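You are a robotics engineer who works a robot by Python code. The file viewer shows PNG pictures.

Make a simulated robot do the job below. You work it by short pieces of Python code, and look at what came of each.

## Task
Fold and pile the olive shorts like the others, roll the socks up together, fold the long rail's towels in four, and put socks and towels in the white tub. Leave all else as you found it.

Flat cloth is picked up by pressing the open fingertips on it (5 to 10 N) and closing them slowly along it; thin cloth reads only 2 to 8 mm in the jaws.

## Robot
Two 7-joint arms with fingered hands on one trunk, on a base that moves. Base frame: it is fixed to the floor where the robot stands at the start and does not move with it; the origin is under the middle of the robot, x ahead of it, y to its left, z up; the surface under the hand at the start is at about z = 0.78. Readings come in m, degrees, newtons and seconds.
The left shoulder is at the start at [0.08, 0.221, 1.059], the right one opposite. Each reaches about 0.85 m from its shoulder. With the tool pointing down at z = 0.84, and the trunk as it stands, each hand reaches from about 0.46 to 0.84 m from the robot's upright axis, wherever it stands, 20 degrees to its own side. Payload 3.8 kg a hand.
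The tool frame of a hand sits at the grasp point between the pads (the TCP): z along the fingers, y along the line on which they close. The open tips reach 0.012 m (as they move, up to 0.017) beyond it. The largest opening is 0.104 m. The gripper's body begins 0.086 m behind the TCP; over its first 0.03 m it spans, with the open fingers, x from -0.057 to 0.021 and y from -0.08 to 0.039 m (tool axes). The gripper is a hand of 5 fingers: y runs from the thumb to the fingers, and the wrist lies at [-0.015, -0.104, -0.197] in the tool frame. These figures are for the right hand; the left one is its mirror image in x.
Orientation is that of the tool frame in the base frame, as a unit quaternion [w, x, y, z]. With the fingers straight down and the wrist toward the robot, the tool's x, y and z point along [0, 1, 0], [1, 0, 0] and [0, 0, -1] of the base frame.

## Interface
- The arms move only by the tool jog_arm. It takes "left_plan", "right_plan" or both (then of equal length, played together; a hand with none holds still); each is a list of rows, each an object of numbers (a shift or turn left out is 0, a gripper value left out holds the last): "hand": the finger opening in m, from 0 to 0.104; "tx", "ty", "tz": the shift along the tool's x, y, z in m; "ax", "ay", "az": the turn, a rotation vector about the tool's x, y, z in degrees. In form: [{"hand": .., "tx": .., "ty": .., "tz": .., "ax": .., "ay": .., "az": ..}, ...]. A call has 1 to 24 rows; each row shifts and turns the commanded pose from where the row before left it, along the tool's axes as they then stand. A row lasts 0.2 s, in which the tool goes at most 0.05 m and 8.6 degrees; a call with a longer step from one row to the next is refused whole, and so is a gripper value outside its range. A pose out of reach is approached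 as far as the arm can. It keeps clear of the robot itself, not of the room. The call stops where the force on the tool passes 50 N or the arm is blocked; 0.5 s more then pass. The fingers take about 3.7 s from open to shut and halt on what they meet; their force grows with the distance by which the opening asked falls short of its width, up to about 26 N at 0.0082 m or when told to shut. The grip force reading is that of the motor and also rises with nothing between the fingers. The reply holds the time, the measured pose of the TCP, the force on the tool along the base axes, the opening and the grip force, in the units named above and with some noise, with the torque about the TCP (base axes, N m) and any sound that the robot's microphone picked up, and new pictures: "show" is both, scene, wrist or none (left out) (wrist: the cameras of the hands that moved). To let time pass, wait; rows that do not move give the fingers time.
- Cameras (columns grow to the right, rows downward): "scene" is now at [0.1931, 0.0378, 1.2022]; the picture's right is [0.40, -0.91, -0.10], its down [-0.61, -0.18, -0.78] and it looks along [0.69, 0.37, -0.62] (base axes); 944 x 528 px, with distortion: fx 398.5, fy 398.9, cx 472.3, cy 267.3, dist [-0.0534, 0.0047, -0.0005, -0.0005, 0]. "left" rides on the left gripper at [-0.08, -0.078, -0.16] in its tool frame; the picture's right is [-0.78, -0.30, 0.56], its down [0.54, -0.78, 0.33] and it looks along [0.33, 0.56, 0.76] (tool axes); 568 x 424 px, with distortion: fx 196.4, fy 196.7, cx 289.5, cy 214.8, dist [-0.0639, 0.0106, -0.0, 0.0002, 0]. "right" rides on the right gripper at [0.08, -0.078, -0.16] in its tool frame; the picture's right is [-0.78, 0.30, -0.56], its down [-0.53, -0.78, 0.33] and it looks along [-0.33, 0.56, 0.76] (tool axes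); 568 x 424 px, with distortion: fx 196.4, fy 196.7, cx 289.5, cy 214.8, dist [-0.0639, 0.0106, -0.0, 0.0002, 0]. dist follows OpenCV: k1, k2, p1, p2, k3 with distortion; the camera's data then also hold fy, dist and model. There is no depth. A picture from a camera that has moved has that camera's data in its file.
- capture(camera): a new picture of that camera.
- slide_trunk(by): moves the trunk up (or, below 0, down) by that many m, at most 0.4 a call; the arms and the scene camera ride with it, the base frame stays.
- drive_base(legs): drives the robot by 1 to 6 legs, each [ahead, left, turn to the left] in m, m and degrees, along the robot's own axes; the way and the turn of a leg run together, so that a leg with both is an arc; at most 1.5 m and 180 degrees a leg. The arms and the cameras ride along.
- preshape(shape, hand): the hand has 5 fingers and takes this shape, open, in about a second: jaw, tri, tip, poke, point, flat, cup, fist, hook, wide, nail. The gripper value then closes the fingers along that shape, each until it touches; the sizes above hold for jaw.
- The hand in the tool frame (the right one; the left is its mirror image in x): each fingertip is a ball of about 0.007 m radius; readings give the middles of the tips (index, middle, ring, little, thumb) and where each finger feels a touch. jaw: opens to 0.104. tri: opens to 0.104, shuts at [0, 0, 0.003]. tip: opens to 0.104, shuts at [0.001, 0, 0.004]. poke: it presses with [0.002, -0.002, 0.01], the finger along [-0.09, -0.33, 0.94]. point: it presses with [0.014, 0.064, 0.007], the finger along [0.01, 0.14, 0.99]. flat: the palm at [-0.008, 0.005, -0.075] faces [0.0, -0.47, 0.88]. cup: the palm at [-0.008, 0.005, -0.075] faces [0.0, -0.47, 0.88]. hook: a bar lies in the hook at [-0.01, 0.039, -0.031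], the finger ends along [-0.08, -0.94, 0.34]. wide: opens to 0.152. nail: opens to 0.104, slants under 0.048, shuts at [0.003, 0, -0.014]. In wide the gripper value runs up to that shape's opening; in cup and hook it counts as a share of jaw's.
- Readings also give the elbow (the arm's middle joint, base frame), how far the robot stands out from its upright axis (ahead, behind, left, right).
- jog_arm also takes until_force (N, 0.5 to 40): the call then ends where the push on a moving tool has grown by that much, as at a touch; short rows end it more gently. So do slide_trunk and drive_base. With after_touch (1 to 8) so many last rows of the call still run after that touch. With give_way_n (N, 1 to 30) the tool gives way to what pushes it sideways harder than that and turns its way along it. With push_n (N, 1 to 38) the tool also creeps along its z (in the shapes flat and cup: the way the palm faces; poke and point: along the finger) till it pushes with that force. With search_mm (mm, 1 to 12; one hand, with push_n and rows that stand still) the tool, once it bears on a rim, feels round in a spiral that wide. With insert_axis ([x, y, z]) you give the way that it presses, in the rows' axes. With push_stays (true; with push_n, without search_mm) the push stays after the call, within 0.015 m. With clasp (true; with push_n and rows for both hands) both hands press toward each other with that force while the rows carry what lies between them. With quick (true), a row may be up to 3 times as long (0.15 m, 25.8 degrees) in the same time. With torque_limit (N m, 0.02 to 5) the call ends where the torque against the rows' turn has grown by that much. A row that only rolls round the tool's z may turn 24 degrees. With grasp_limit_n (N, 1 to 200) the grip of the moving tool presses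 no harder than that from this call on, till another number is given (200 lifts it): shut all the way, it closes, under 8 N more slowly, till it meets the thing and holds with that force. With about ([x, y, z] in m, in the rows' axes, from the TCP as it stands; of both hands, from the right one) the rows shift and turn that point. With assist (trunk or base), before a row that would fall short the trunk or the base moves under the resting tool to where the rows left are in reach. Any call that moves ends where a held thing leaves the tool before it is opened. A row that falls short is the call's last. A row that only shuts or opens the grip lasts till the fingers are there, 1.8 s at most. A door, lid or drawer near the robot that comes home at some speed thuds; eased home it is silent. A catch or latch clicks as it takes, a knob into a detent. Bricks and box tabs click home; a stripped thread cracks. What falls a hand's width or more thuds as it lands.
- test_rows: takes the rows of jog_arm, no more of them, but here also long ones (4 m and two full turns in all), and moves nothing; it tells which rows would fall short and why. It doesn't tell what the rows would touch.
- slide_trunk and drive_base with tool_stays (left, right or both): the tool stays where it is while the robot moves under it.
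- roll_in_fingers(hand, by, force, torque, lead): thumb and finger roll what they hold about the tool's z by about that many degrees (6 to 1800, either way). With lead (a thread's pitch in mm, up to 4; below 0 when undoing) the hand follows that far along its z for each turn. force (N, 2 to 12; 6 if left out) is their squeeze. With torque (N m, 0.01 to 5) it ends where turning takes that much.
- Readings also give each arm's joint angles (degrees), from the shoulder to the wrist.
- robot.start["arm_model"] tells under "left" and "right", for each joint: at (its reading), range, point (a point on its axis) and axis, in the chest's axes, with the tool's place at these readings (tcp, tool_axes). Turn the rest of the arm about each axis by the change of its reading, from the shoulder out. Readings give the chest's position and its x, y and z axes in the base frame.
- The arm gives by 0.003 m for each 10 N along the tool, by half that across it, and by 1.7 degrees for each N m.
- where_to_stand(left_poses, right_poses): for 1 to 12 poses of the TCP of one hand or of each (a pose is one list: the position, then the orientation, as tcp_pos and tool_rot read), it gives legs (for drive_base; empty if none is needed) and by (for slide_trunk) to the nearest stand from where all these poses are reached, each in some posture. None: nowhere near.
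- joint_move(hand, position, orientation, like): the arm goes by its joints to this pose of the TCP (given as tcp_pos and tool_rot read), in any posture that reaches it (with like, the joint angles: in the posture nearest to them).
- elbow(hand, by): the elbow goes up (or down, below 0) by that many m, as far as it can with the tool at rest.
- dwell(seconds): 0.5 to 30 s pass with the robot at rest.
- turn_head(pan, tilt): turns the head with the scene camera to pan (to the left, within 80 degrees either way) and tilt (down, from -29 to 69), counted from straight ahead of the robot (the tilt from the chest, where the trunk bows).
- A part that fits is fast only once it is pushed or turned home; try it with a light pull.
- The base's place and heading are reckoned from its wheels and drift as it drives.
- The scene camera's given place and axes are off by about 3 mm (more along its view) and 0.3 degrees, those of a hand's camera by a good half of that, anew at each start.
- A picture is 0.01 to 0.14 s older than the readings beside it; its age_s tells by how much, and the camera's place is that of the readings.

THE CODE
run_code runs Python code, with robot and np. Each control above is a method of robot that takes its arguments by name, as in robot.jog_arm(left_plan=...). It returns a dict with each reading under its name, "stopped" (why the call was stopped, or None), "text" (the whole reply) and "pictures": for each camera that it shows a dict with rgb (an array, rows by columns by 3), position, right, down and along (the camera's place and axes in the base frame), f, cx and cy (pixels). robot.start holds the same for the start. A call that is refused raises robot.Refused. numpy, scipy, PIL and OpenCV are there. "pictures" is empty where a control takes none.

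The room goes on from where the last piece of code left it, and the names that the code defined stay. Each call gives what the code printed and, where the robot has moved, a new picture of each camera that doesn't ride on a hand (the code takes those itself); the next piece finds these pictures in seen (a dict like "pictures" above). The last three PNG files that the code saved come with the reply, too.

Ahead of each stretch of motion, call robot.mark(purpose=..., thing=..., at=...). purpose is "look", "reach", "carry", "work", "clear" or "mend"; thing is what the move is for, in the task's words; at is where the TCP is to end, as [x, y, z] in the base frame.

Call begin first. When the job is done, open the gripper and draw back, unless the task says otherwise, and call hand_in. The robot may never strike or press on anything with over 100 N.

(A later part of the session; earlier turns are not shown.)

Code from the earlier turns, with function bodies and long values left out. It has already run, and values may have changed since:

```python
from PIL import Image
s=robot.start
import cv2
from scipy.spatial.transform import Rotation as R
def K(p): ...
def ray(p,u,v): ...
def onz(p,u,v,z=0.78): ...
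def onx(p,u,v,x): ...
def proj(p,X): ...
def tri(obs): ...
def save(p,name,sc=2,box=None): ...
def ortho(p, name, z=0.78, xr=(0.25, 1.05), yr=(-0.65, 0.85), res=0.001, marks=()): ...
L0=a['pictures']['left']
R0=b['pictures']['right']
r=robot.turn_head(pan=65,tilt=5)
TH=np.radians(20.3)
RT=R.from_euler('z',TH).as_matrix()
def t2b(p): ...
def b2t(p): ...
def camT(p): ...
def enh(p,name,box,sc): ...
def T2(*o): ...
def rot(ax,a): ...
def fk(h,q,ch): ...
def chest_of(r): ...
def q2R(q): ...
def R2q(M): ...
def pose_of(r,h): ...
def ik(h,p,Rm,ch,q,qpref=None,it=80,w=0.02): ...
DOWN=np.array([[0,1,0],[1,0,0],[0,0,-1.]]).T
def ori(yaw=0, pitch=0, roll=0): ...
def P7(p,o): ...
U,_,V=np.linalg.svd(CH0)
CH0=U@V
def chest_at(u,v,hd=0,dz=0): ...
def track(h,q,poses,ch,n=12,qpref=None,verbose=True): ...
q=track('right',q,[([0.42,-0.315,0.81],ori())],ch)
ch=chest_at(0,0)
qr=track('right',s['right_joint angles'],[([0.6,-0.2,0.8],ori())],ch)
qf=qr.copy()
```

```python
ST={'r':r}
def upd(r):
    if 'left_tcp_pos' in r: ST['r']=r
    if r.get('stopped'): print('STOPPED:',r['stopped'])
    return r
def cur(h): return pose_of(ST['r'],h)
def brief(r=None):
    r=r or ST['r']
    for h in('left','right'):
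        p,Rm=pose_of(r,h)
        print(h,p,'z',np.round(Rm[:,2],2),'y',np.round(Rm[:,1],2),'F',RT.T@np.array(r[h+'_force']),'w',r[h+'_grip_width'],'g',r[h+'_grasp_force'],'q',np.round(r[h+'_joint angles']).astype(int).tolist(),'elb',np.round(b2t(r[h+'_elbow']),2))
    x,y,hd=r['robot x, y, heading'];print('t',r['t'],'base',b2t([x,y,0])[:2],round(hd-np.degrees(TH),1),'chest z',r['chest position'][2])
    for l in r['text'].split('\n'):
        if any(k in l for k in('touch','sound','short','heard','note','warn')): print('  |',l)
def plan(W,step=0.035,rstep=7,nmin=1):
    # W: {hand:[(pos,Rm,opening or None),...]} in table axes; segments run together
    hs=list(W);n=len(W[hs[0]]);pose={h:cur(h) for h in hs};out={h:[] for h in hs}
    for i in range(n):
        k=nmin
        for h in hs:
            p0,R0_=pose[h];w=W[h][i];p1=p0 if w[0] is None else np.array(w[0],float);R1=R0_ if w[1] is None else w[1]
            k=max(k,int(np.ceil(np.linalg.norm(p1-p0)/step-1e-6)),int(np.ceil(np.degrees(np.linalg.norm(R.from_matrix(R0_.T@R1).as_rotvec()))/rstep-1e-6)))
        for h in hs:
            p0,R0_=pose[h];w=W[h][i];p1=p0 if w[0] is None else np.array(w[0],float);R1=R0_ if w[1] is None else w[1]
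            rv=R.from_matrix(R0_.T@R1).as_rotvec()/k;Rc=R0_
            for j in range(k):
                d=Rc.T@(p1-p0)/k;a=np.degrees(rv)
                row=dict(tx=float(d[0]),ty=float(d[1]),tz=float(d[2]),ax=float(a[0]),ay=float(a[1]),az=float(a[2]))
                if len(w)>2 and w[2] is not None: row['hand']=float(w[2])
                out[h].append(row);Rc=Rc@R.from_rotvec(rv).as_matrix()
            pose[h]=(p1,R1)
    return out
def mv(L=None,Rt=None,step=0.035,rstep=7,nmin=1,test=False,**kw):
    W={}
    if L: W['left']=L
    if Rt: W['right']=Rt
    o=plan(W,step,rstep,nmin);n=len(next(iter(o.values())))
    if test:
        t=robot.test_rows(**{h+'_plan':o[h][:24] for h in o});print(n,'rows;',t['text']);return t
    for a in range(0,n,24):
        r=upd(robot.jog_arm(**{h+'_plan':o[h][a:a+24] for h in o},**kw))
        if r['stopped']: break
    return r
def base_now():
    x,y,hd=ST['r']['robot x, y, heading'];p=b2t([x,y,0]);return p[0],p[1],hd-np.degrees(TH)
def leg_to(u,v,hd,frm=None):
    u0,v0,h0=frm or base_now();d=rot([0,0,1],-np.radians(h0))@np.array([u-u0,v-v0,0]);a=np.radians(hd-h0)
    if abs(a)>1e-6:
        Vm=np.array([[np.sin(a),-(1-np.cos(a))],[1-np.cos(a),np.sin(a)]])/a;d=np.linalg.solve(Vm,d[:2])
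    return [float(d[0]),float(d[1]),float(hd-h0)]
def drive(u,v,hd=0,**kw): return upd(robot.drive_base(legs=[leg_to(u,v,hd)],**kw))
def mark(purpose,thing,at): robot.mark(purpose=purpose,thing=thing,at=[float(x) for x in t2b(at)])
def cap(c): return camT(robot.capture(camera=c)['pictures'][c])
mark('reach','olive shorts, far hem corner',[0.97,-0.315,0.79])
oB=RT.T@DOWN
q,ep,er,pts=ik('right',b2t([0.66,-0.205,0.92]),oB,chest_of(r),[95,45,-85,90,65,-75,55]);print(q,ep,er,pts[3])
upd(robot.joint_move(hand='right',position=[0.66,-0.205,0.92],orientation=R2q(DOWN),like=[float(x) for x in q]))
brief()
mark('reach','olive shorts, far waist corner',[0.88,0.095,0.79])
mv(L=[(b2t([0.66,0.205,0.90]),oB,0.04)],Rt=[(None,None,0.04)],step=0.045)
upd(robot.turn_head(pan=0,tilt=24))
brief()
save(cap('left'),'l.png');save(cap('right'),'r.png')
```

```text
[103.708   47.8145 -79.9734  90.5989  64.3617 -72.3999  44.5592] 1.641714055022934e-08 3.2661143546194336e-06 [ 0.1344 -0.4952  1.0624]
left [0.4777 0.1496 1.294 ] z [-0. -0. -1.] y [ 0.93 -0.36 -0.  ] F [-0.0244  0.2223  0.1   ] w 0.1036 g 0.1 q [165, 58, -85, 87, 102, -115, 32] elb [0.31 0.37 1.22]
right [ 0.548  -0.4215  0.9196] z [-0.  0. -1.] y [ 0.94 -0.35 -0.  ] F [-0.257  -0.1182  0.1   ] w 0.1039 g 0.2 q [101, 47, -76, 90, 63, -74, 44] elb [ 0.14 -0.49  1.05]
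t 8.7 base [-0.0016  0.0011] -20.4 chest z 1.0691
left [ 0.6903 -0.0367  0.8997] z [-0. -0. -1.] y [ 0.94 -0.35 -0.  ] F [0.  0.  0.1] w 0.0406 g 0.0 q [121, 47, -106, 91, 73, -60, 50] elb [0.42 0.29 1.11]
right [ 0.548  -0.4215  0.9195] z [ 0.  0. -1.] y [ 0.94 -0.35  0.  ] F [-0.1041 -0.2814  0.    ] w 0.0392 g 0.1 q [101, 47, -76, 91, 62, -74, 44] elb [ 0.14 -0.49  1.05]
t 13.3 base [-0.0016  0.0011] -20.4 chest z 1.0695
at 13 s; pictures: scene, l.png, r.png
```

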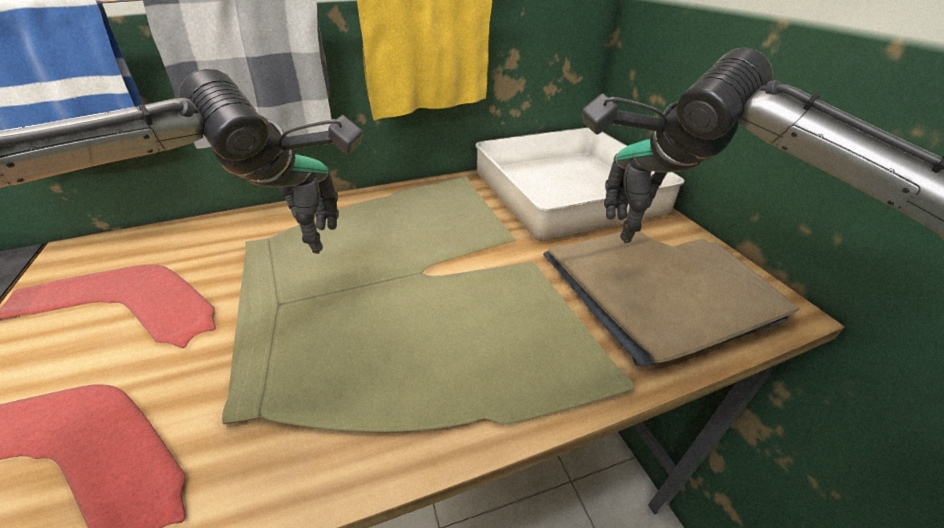

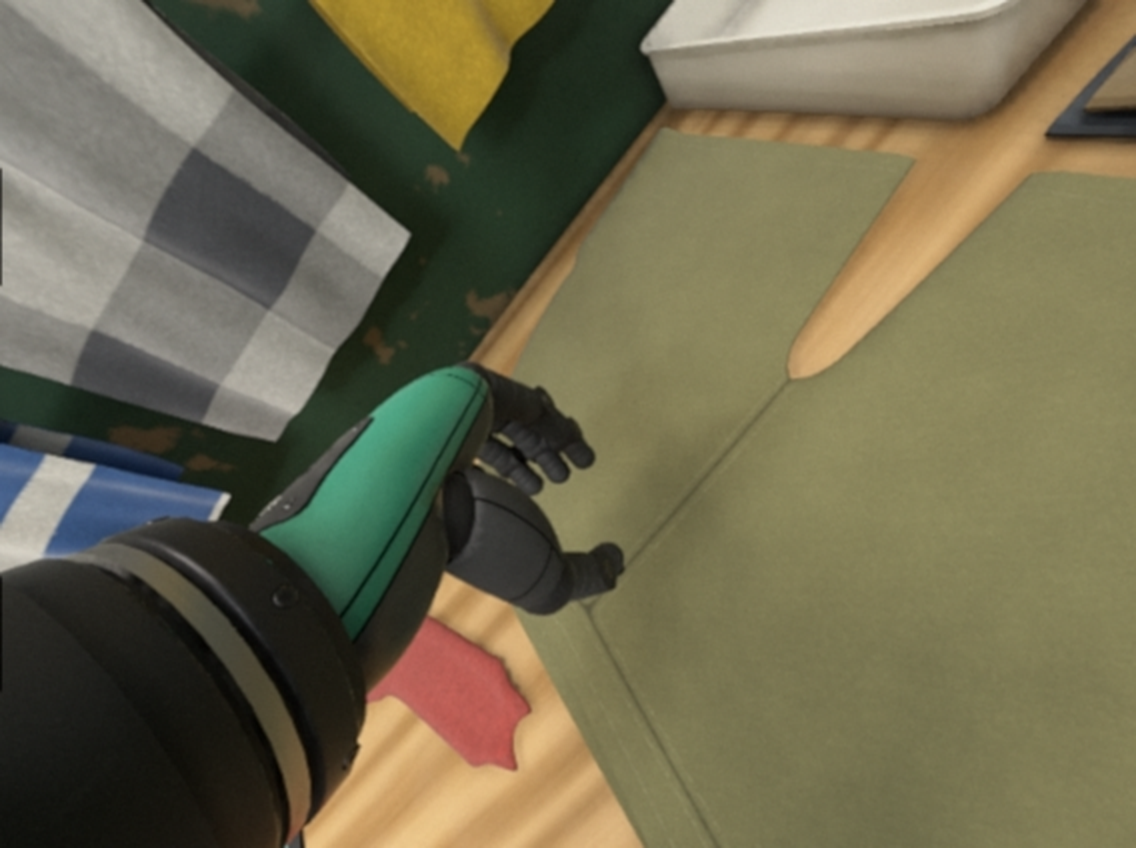

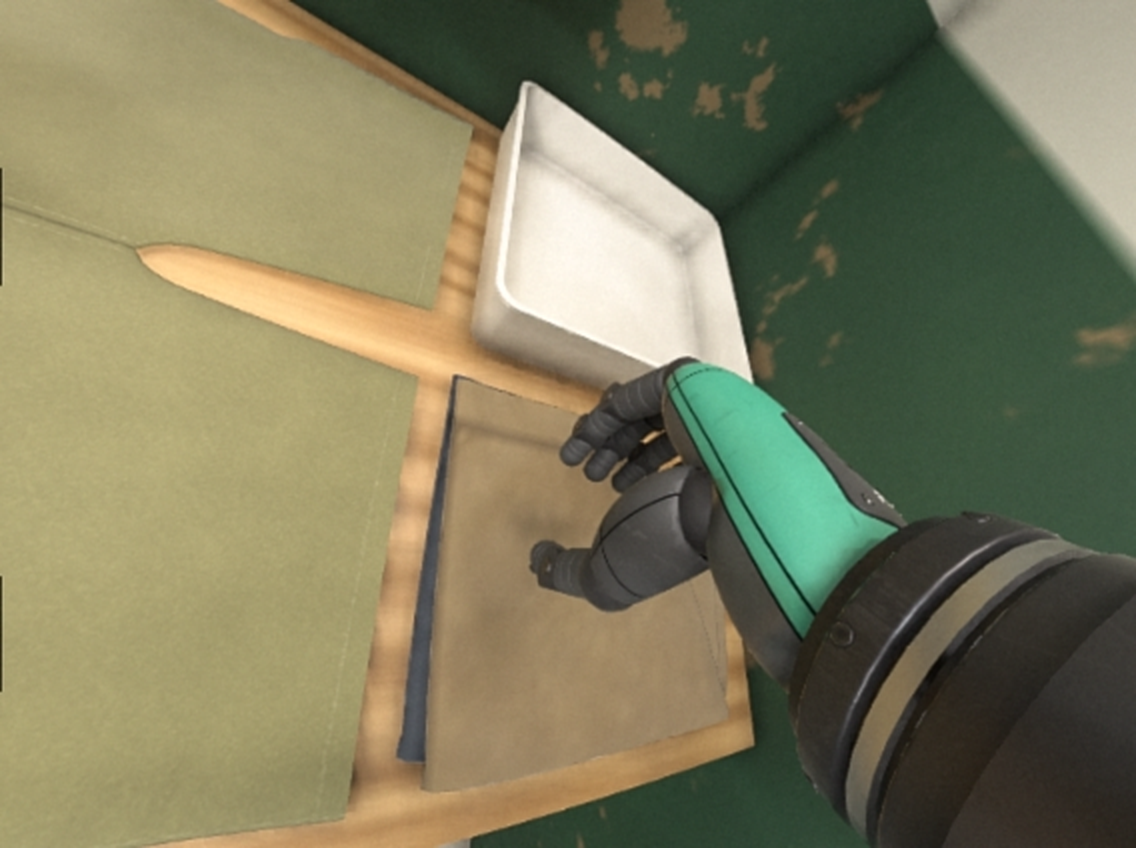

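```python
def overlay(p,pts,name,sc=2,labels=None):
    im=cv2.resize(p['rgb'],None,fx=sc,fy=sc,interpolation=cv2.INTER_CUBIC)
    for i,uv in enumerate(proj(p,pts)):
        if abs(uv).max()<3000:
            c=(int((uv[0]+.5)*sc),int((uv[1]+.5)*sc));cv2.drawMarker(im,c,(255,0,255),0,10,1)
            if labels: cv2.putText(im,labels[i],(c[0]+4,c[1]-4),0,0.4,(255,255,0),1)
    Image.fromarray(im).save(name)
pts=[[x,y,0.77] for x in(0.05,0.1,0.15,0.2) for y in(-0.12,0,0.12)]
lab=['%.2f'%p[0] for p in pts]
overlay(L0,pts,'a.png',2,lab);overlay(R0,pts,'b.png',2,lab)
```

```text
at 13 s; pictures: a.png, b.png
```

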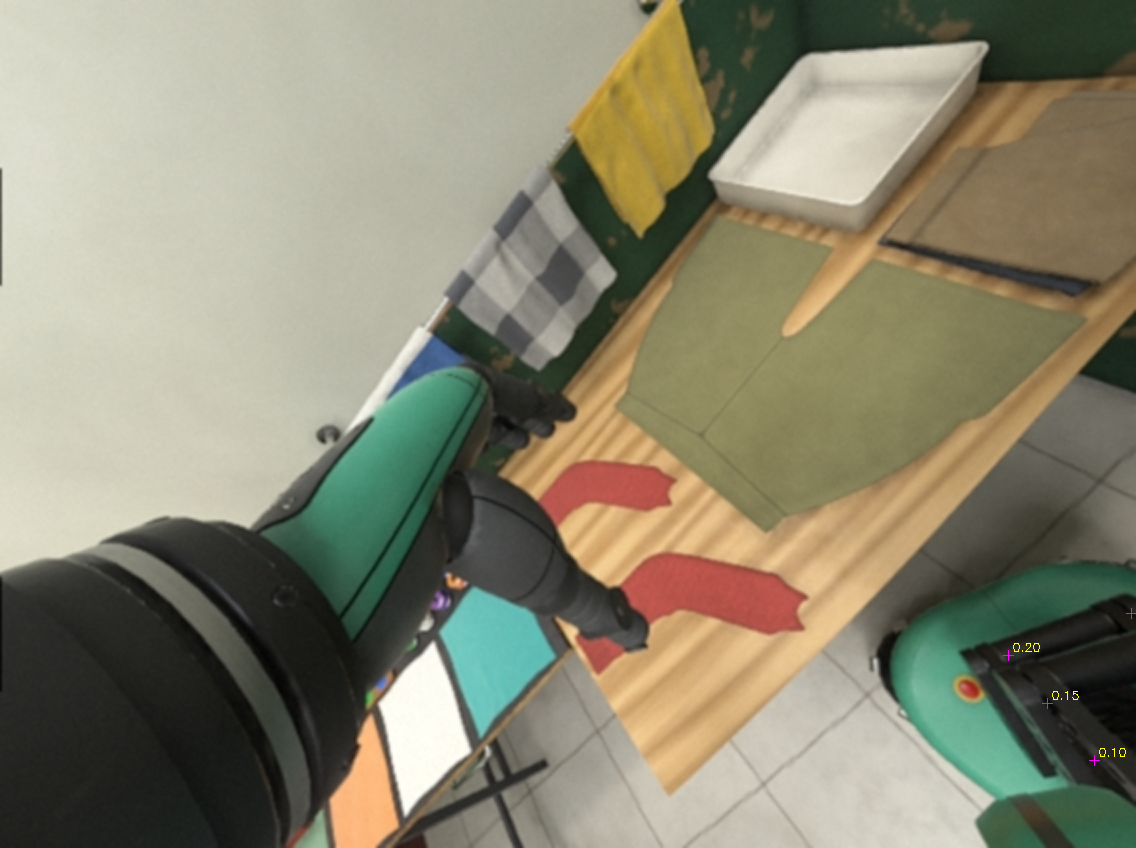

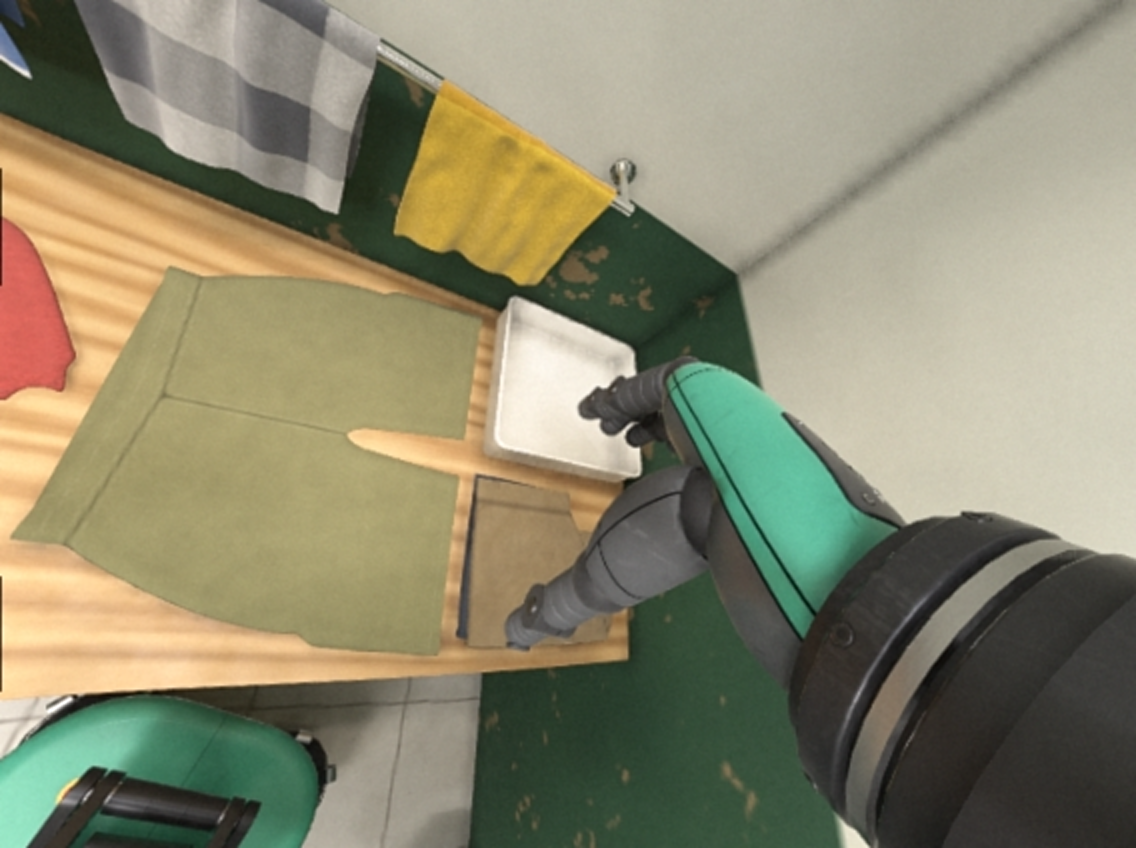

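```python
mark('reach','olive shorts, far edge',[0.85,-0.315,0.92])
r=drive(0.19,-0.11,0);brief()
S=camT(r['pictures']['scene']);Lc=cap('left');Rc_=cap('right')
ortho(S,'o0.png',z=0.785,xr=(0.3,1.12),yr=(-0.8,0.6),res=0.001)
ortho(Rc_,'o1.png',z=0.785,xr=(0.8,1.1),yr=(-0.45,-0.1),res=0.0004)
ortho(Lc,'o2.png',z=0.785,xr=(0.7,1.1),yr=(-0.15,0.25),res=0.0005)
```

```text
left [0.848  0.1009 0.9008] z [-0. -0. -1.] y [ 1.    0.01 -0.  ] F [-0.1285 -0.0591  0.3   ] w 0.0406 g 0.1 q [121, 47, -106, 91, 73, -60, 50] elb [0.48 0.31 1.11]
right [ 0.8503 -0.3094  0.9208] z [ 0. -0. -1.] y [1.   0.01 0.  ] F [ 0.1876 -0.0694  0.1   ] w 0.0392 g 0.0 q [101, 47, -76, 91, 62, -74, 44] elb [ 0.49 -0.52  1.05]
t 15.9 base [ 0.1883 -0.108 ] 0.2 chest z 1.0696
at 16 s; pictures: scene, o0.png, o1.png, o2.png
```

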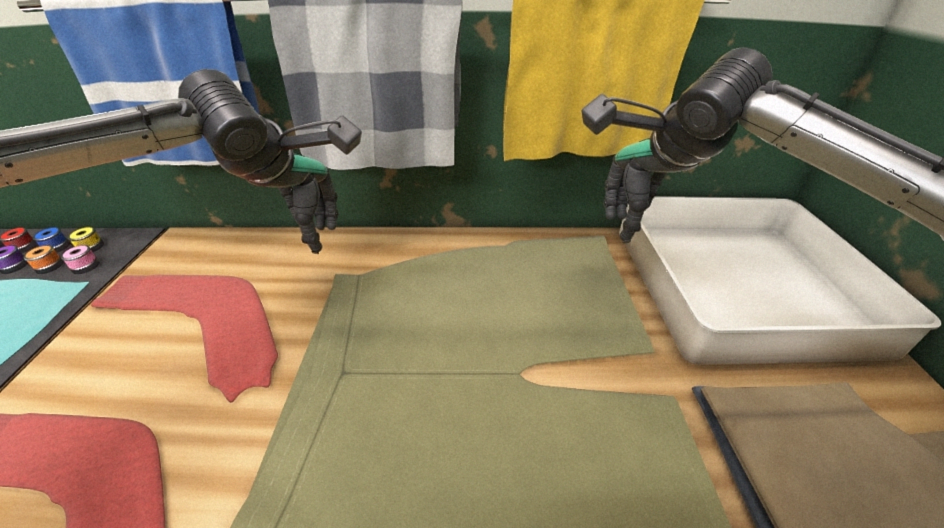

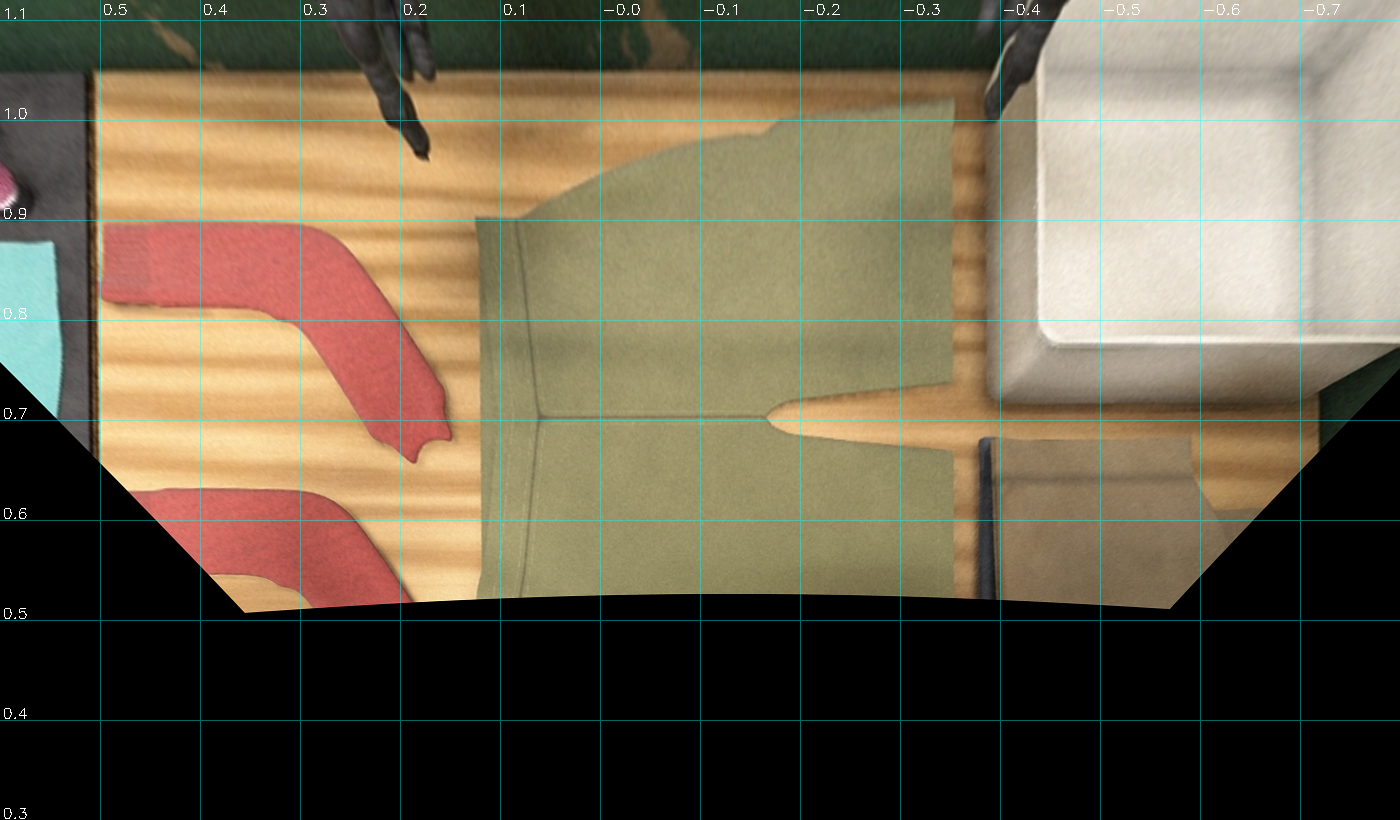

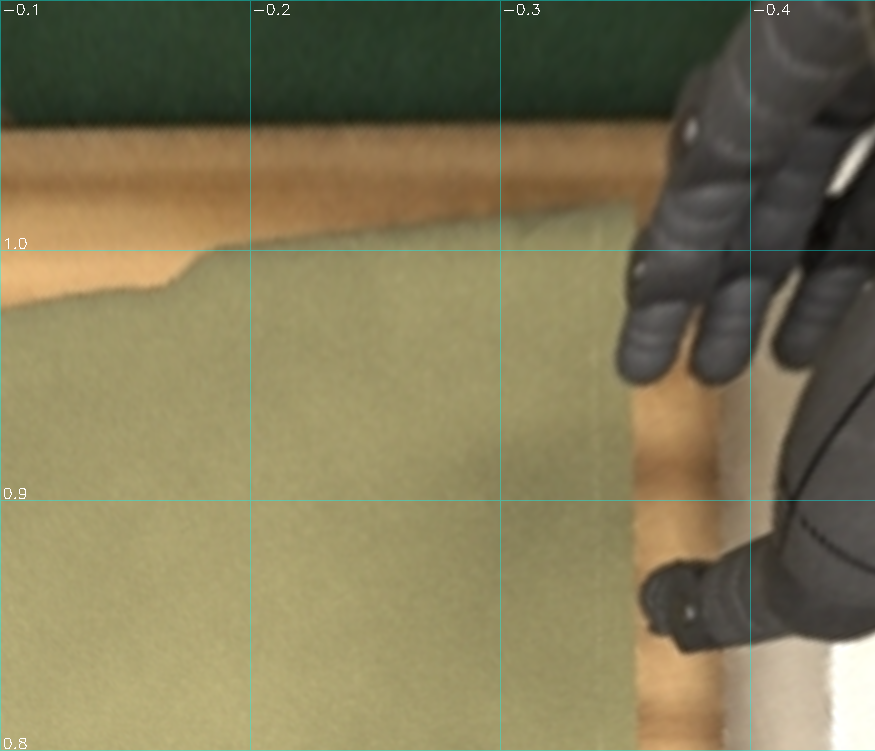

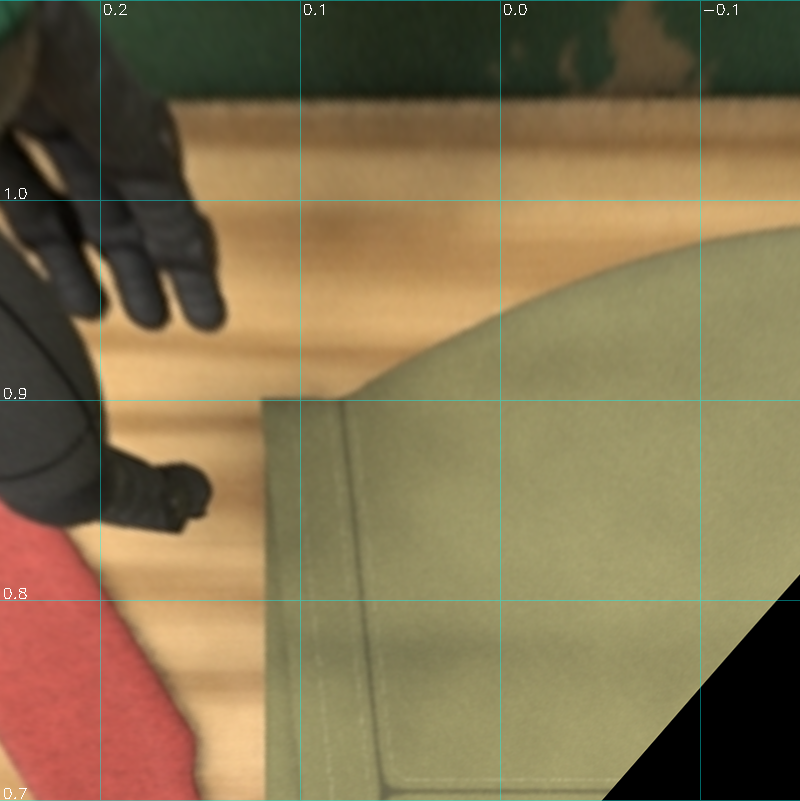

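```python
O=ori()
Lw=[([0.872,0.096,0.85],O,0.04),([0.877,0.095,0.803],O,0.04)]
Rw=[([0.94,-0.318,0.845],O,0.04),([0.984,-0.32,0.803],O,0.04)]
t=mv(Lw,Rw,test=True)
```

```text
6 rows; every row is in reach
left fingertips at the last pose, as now bent (base frame): [[0.818, 0.397, 0.799], [0.813, 0.414, 0.799], [0.807, 0.429, 0.803], [0.804, 0.444, 0.815], [0.764, 0.384, 0.8]]
right fingertips at the last pose, as now bent (base frame): [[1.058, 0.056, 0.798], [1.064, 0.04, 0.798], [1.07, 0.026, 0.802], [1.077, 0.011, 0.814], [1.008, 0.032, 0.799]]
at 16 s; pictures: scene
```

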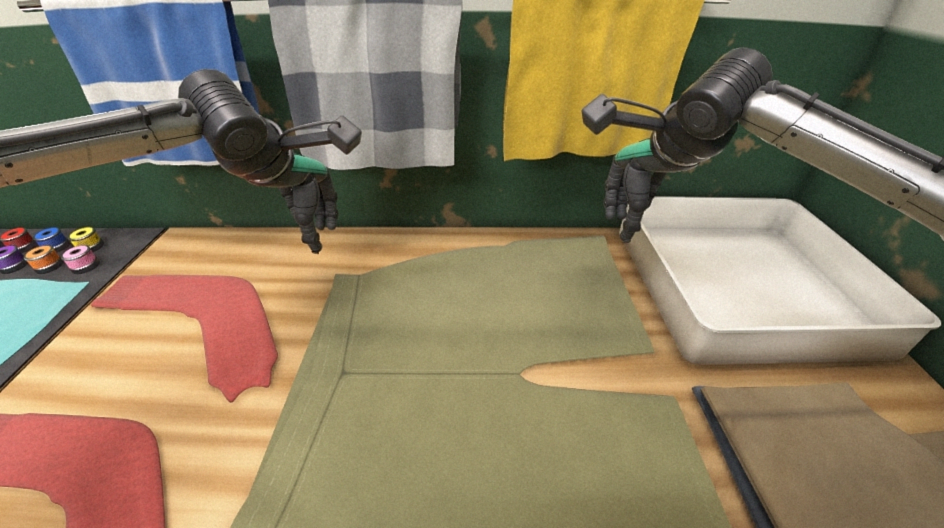

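```python
mark('reach','olive shorts, far corners',[0.984,-0.32,0.795])
r=mv(Lw,Rw,step=0.025);brief()
def still(n,hand=None): return [dict(tx=0.,**({} if hand is None else {'hand':hand})) for _ in range(n)]
r=upd(robot.jog_arm(left_plan=still(6),right_plan=still(6),push_n=7));print(r['text'])
save(cap('left'),'l.png');save(cap('right'),'r.png')
```

```text
left [0.878  0.0951 0.802 ] z [ 0. -0. -1.] y [1. 0. 0.] F [-0.4098  0.045   0.    ] w 0.0406 g 0.1 q [110, 41, -109, 82, 67, -49, 53] elb [0.5  0.29 1.08]
right [ 0.9844 -0.3202  0.8022] z [-0.  0. -1.] y [ 1. -0. -0.] F [-0.0694 -0.1876  0.4   ] w 0.0392 g 0.1 q [94, 18, -75, 32, 64, -53, 18] elb [ 0.56 -0.39  1.02]
t 18.9 base [ 0.1883 -0.108 ] 0.2 chest z 1.0692
t: 20.4
left_tcp_pos: [0.7905, 0.3929, 0.7905]
left_tool_rot: [0.002, 0.571, 0.821, 0.001]
left_force: [-0.3, 0.1, 6.8]
left_mean force: [-0.01, 0.12, 1.44]
left_wrist_torque: [-0.06, 0.19, -0.01]
left_grip_width: 0.0406
left_grasp_force: 0.0
left_shape: jaw
left_fingertips: [[-0.0056, 0.0271, 0.0044], [0.0114, 0.0276, 0.0036], [0.0266, 0.0273, -0.0004], [0.0419, 0.0302, -0.0118], [0.0003, -0.0281, 0.0028]]
left_joint angles: [108.9, 40.9, -109.0, 81.1, 66.0, -48.4, 53.6]
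left_elbow: [0.377, 0.4431, 1.0699]
right_tcp_pos: [1.0336, 0.0409, 0.7907]
right_tool_rot: [-0.001, 0.573, 0.82, 0.0]
right_force: [0.9, -0.1, 5.7]
right_mean force: [0.21, -0.1, 1.26]
right_wrist_torque: [-0.03, 0.08, 0.0]
right_grip_width: 0.0392
right_grasp_force: 0.2
right_shape: jaw
right_fingertips: [[0.0058, 0.0268, 0.004], [-0.0105, 0.0269, 0.0042], [-0.0268, 0.0276, 0.0003], [-0.0423, 0.0289, -0.0121], [0.0007, -0.0276, 0.0018]]
right_joint angles: [93.1, 16.6, -74.5, 30.8, 63.7, -51.4, 17.5]
right_elbow: [0.654, -0.1671, 1.0121]
left joints allow a turn about the tool's z of: [80.0, -90.0]
right joints allow a turn about the tool's z of: [30.0, -10.0]
trunk travel left (down, up): [-0.148, 0.308]
robot x, y, heading: [0.2141, -0.036, 20.5]
stands out: [0.86, 0.36, 0.47, 0.34]
chest position: [0.2532, -0.0213, 1.0696]
chest axes: [[0.9077, 0.3411, -0.2445], [-0.3518, 0.9361, -0.0002], [0.2288, 0.0862, 0.9697]]
head pan, tilt: [-0.1, 24.1]
at 20 s; pictures: scene, l.png, r.png
```

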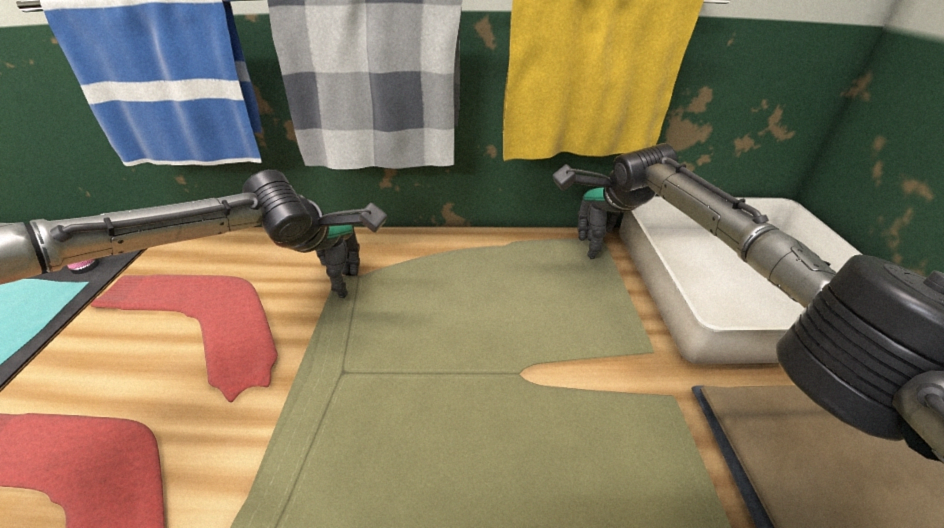

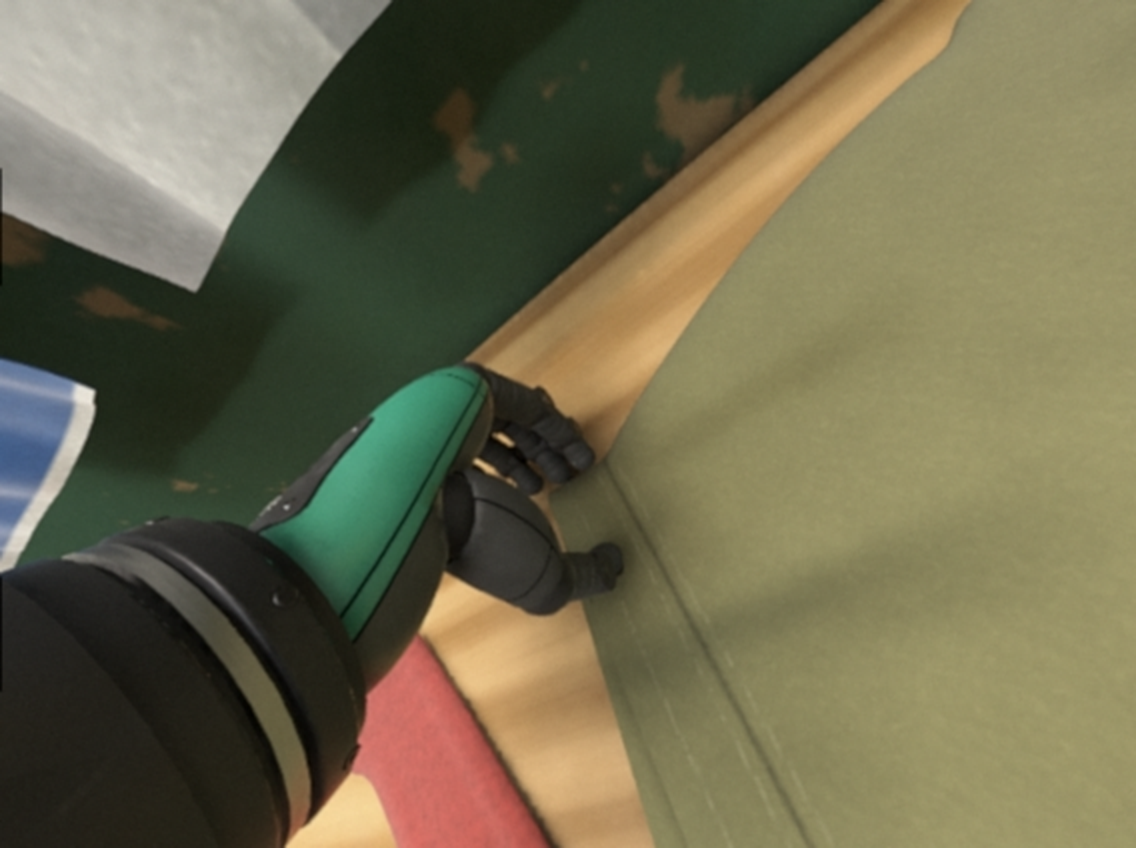

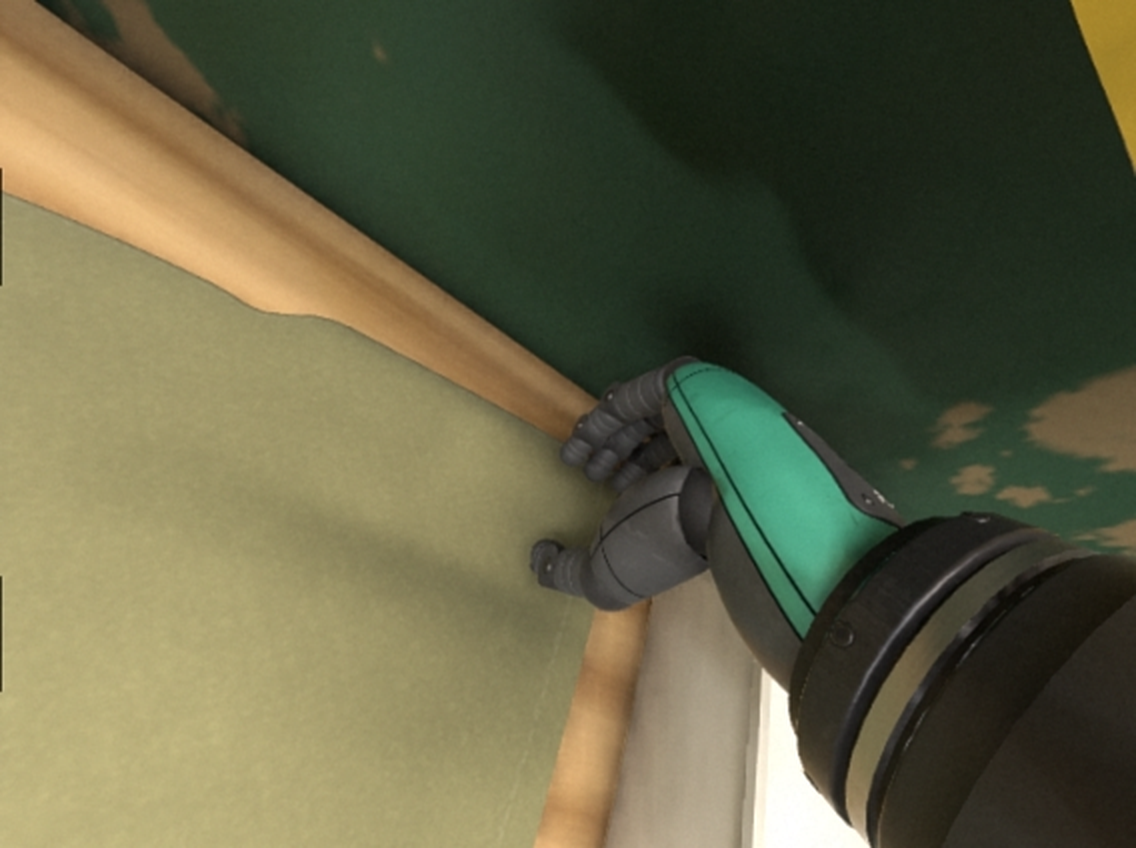

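```python
mark('work','olive shorts, far corners',[0.984,-0.32,0.79])
cl=[{'hand':x} for x in (0.032,0.024,0.016,0.008,0.0,0.0,0.0)]
r=upd(robot.jog_arm(left_plan=cl,right_plan=cl,push_n=7));brief();print(r['left_fingertips'],r['right_fingertips'])
def wr(name='w.png',box=(150,120,430,380),sc=3):
    ims=[]
    for h in('left','right'):
        p=cap(h);ST[h]=p;im=Image.fromarray(p['rgb']).crop(box);ims.append(np.array(im.resize((im.width*sc,im.height*sc),Image.BICUBIC)))
    Image.fromarray(np.hstack(ims)).save(name)
wr()
```

```text
left [0.8778 0.0934 0.7899] z [ 0.01 -0.   -1.  ] y [1.   0.   0.01] F [-0.3058  0.3264  8.3   ] w 0.0078 g 26.1 q [109, 41, -109, 82, 65, -48, 54] elb [0.51 0.29 1.07]
right [ 0.9846 -0.3203  0.7891] z [ 0.01  0.   -1.  ] y [ 1.   -0.    0.01] F [0.7915 0.9867 7.7   ] w 0.0084 g 26.1 q [93, 16, -74, 30, 64, -51, 17] elb [ 0.56 -0.38  1.01]
t 23.3 base [ 0.1883 -0.108 ] 0.2 chest z 1.0693
[[-0.0057, 0.012, 0.0041], [0.0112, 0.0122, 0.0032], [0.0269, 0.0062, -0.0005], [0.0438, 0.008, -0.012], [-0.0002, -0.003, -0.0007]] [[0.0045, 0.0109, 0.0028], [-0.0111, 0.0097, 0.0027], [-0.0283, 0.0071, -0.0003], [-0.0427, 0.0083, -0.0116], [0.0011, -0.0036, -0.0002]]
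at 24 s; pictures: scene, w.png
```

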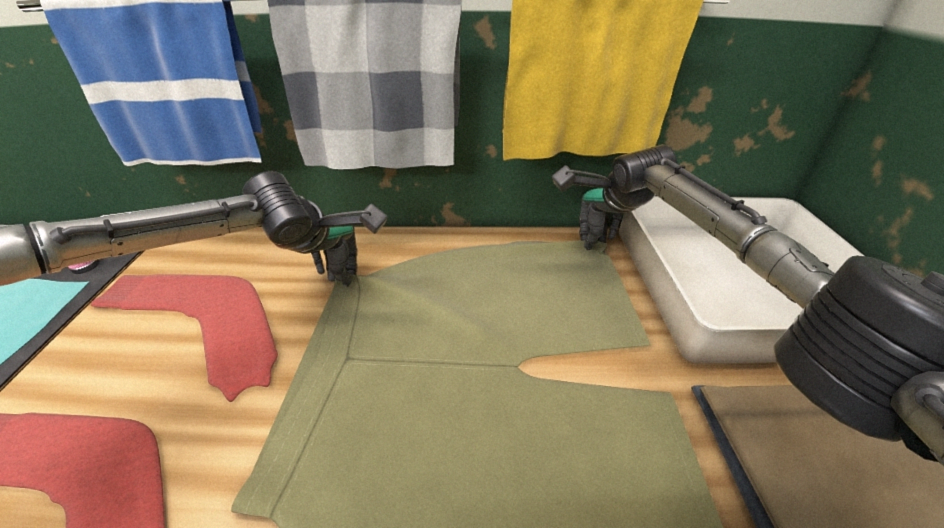

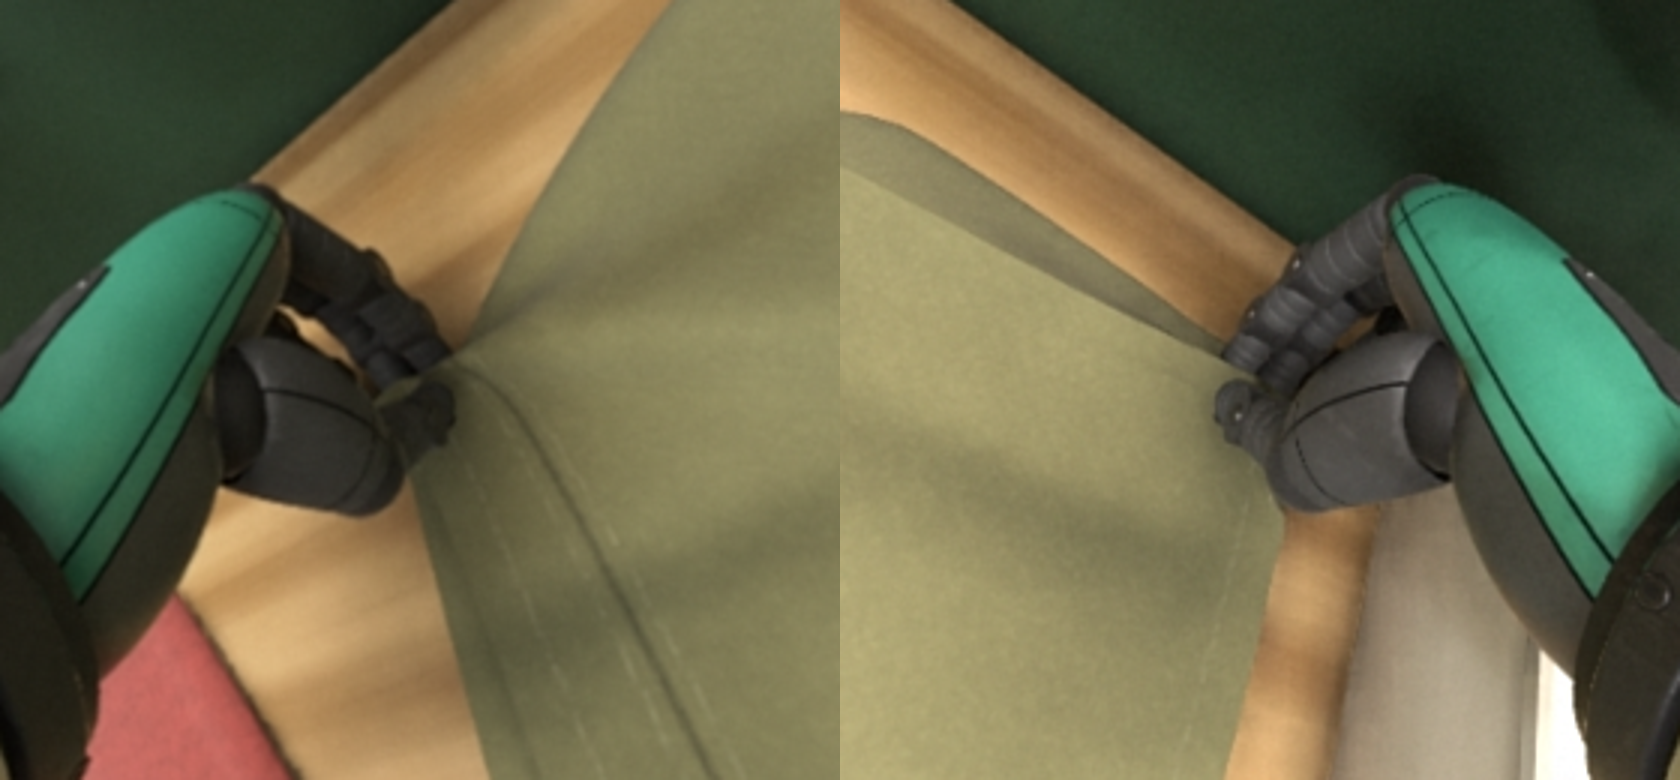

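```python
S=cap('scene');ortho(S,'o0.png',z=0.783,xr=(0.45,1.08),yr=(-0.45,0.25),res=0.0006)
```

```text
at 24 s; pictures: o0.png
```

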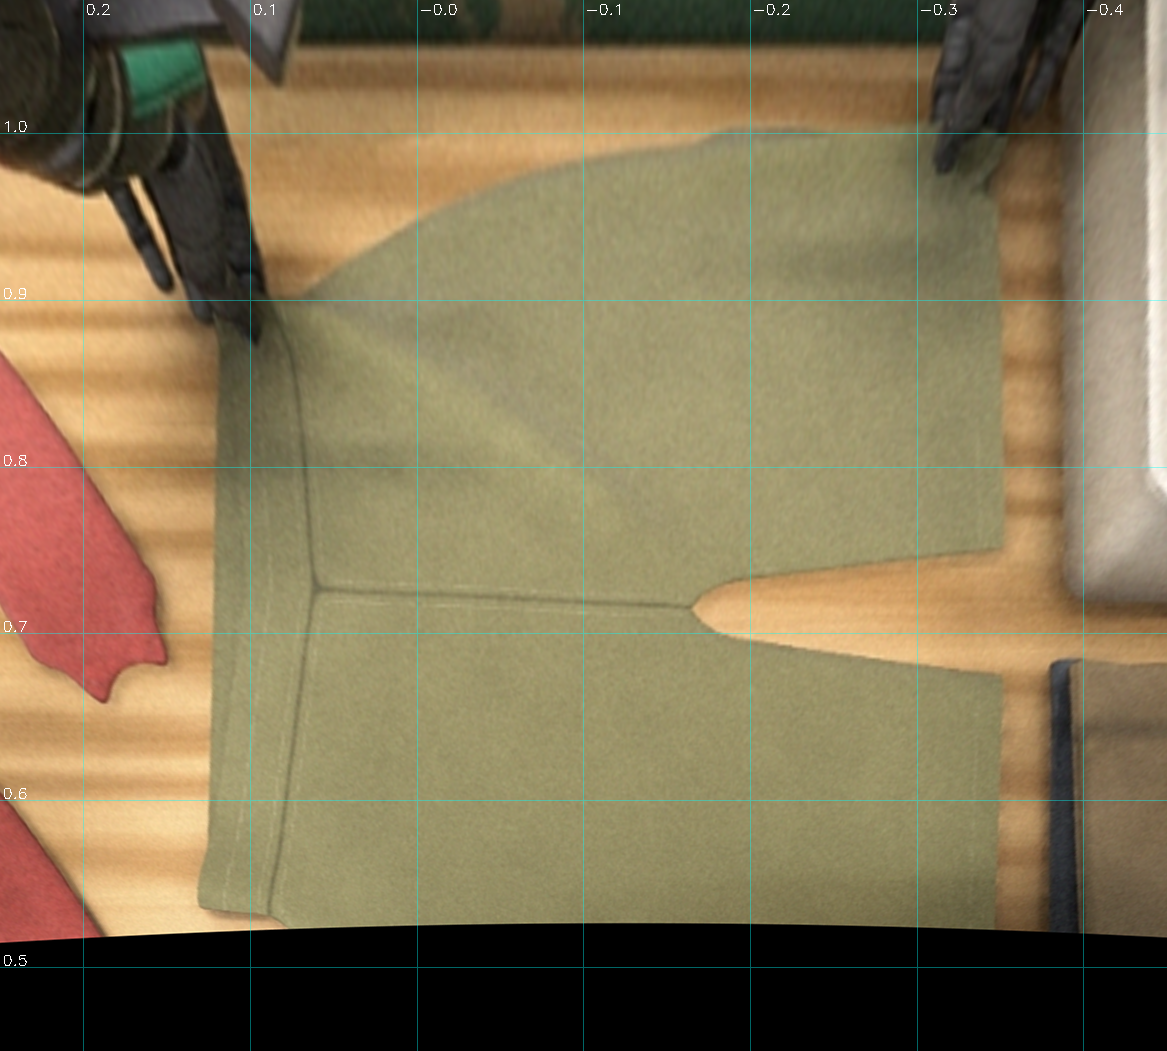

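```python
mark('work','olive shorts, fold leg on leg',[0.44,-0.315,0.80])
r=mv([([0.868,0.095,0.815],O),([0.845,0.096,0.855],O),([0.822,0.097,0.88],O)],
     [([0.965,-0.32,0.825],O),([0.90,-0.32,0.91],O),([0.83,-0.32,0.975],O)],step=0.025);brief()
wr(box=(100,60,500,420),sc=2)
```

```text
left [0.8223 0.0979 0.876 ] z [-0.01 -0.   -1.  ] y [ 1.   -0.01 -0.01] F [-0.2005 -2.2715  0.3   ] w 0.0042 g 26.2 q [119, 51, -106, 98, 69, -60, 54] elb [0.47 0.32 1.1 ]
right [ 0.8312 -0.3203  0.9712] z [-0.01 -0.   -1.  ] y [ 1.    0.   -0.01] F [-0.3134  2.0351 -0.8   ] w 0.0022 g 26.6 q [102, 49, -69, 93, 65, -82, 41] elb [ 0.49 -0.53  1.06]
t 26.2 base [ 0.1882 -0.108 ] 0.2 chest z 1.0693
at 26 s; pictures: scene, w.png
```

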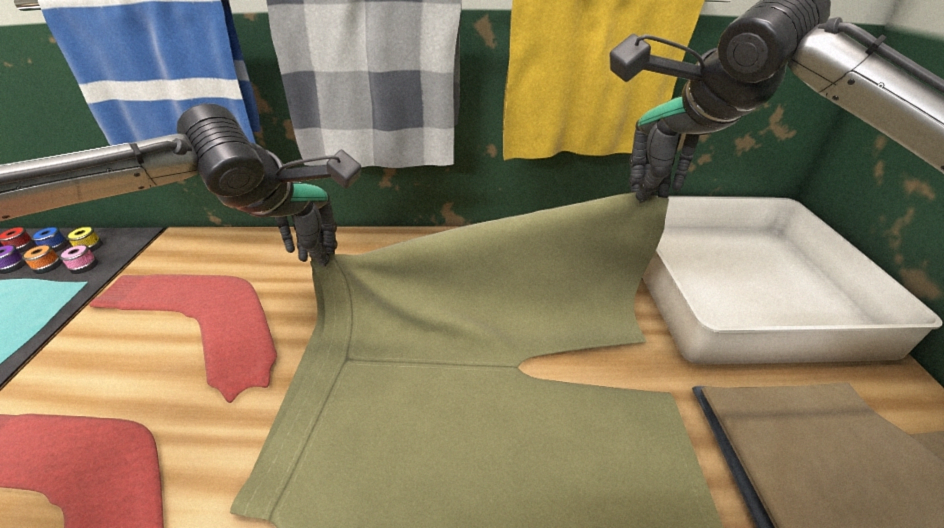

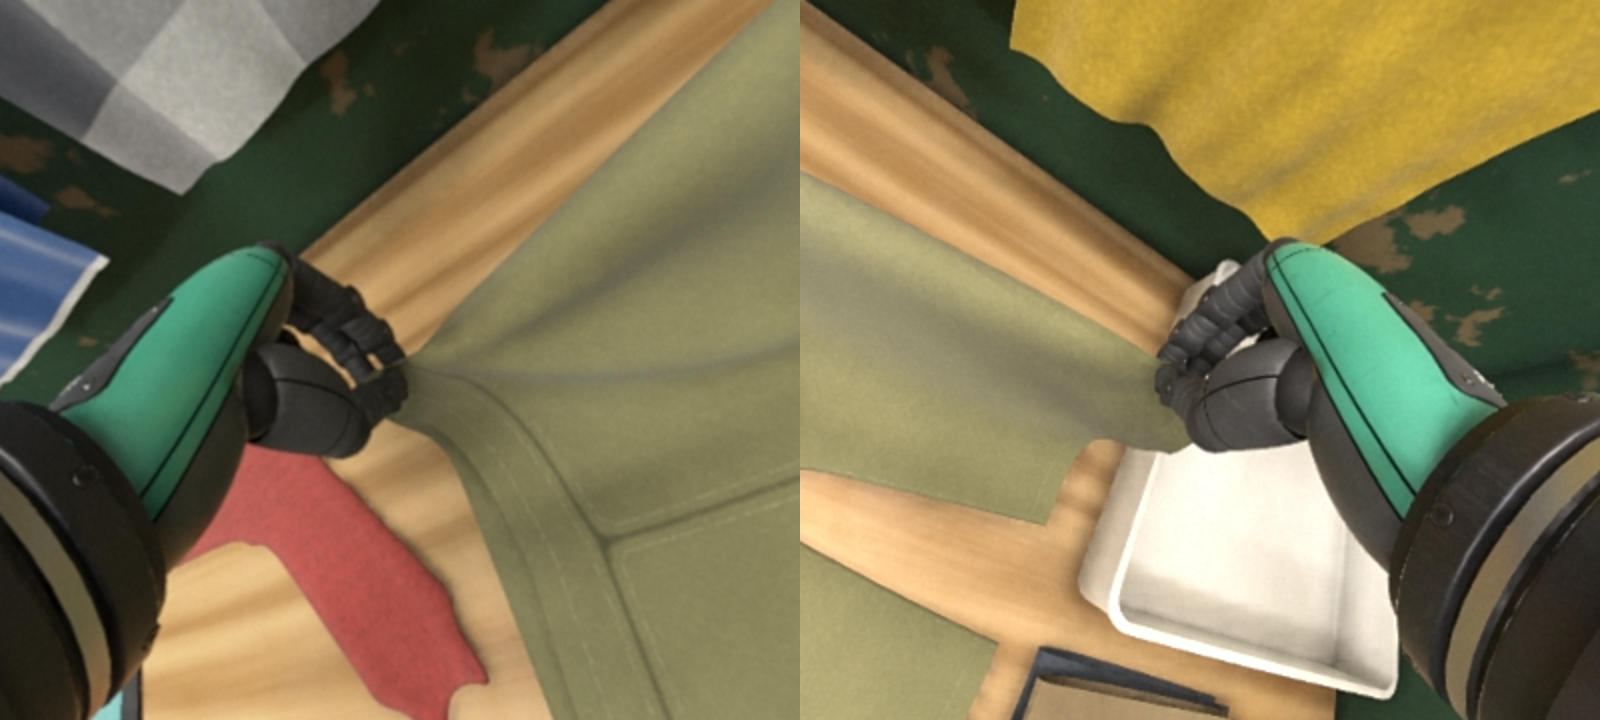

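```python
r=drive(-0.012,-0.108,0.2);brief()
wr(box=(0,0,568,424),sc=2)
S=camT(r['pictures']['scene']);ortho(S,'o0.png',z=0.783,xr=(0.3,0.9),yr=(-0.45,0.25),res=0.0007)
```

```text
left [0.6255 0.1007 0.8744] z [-0.01  0.   -1.  ] y [ 1.    0.   -0.01] F [ 0.2196 -2.0004  0.1   ] w 0.0042 g 25.8 q [119, 51, -106, 98, 69, -60, 54] elb [0.27 0.32 1.1 ]
right [ 0.6355 -0.3176  0.9699] z [-0.01  0.   -1.  ] y [ 1.    0.01 -0.01] F [-0.1014  1.7435 -1.1   ] w 0.0022 g 26.0 q [102, 49, -69, 93, 65, -82, 41] elb [ 0.29 -0.53  1.06]
t 29.5 base [-0.0096 -0.11  ] 0.7 chest z 1.0693
at 30 s; pictures: scene, o0.png
```

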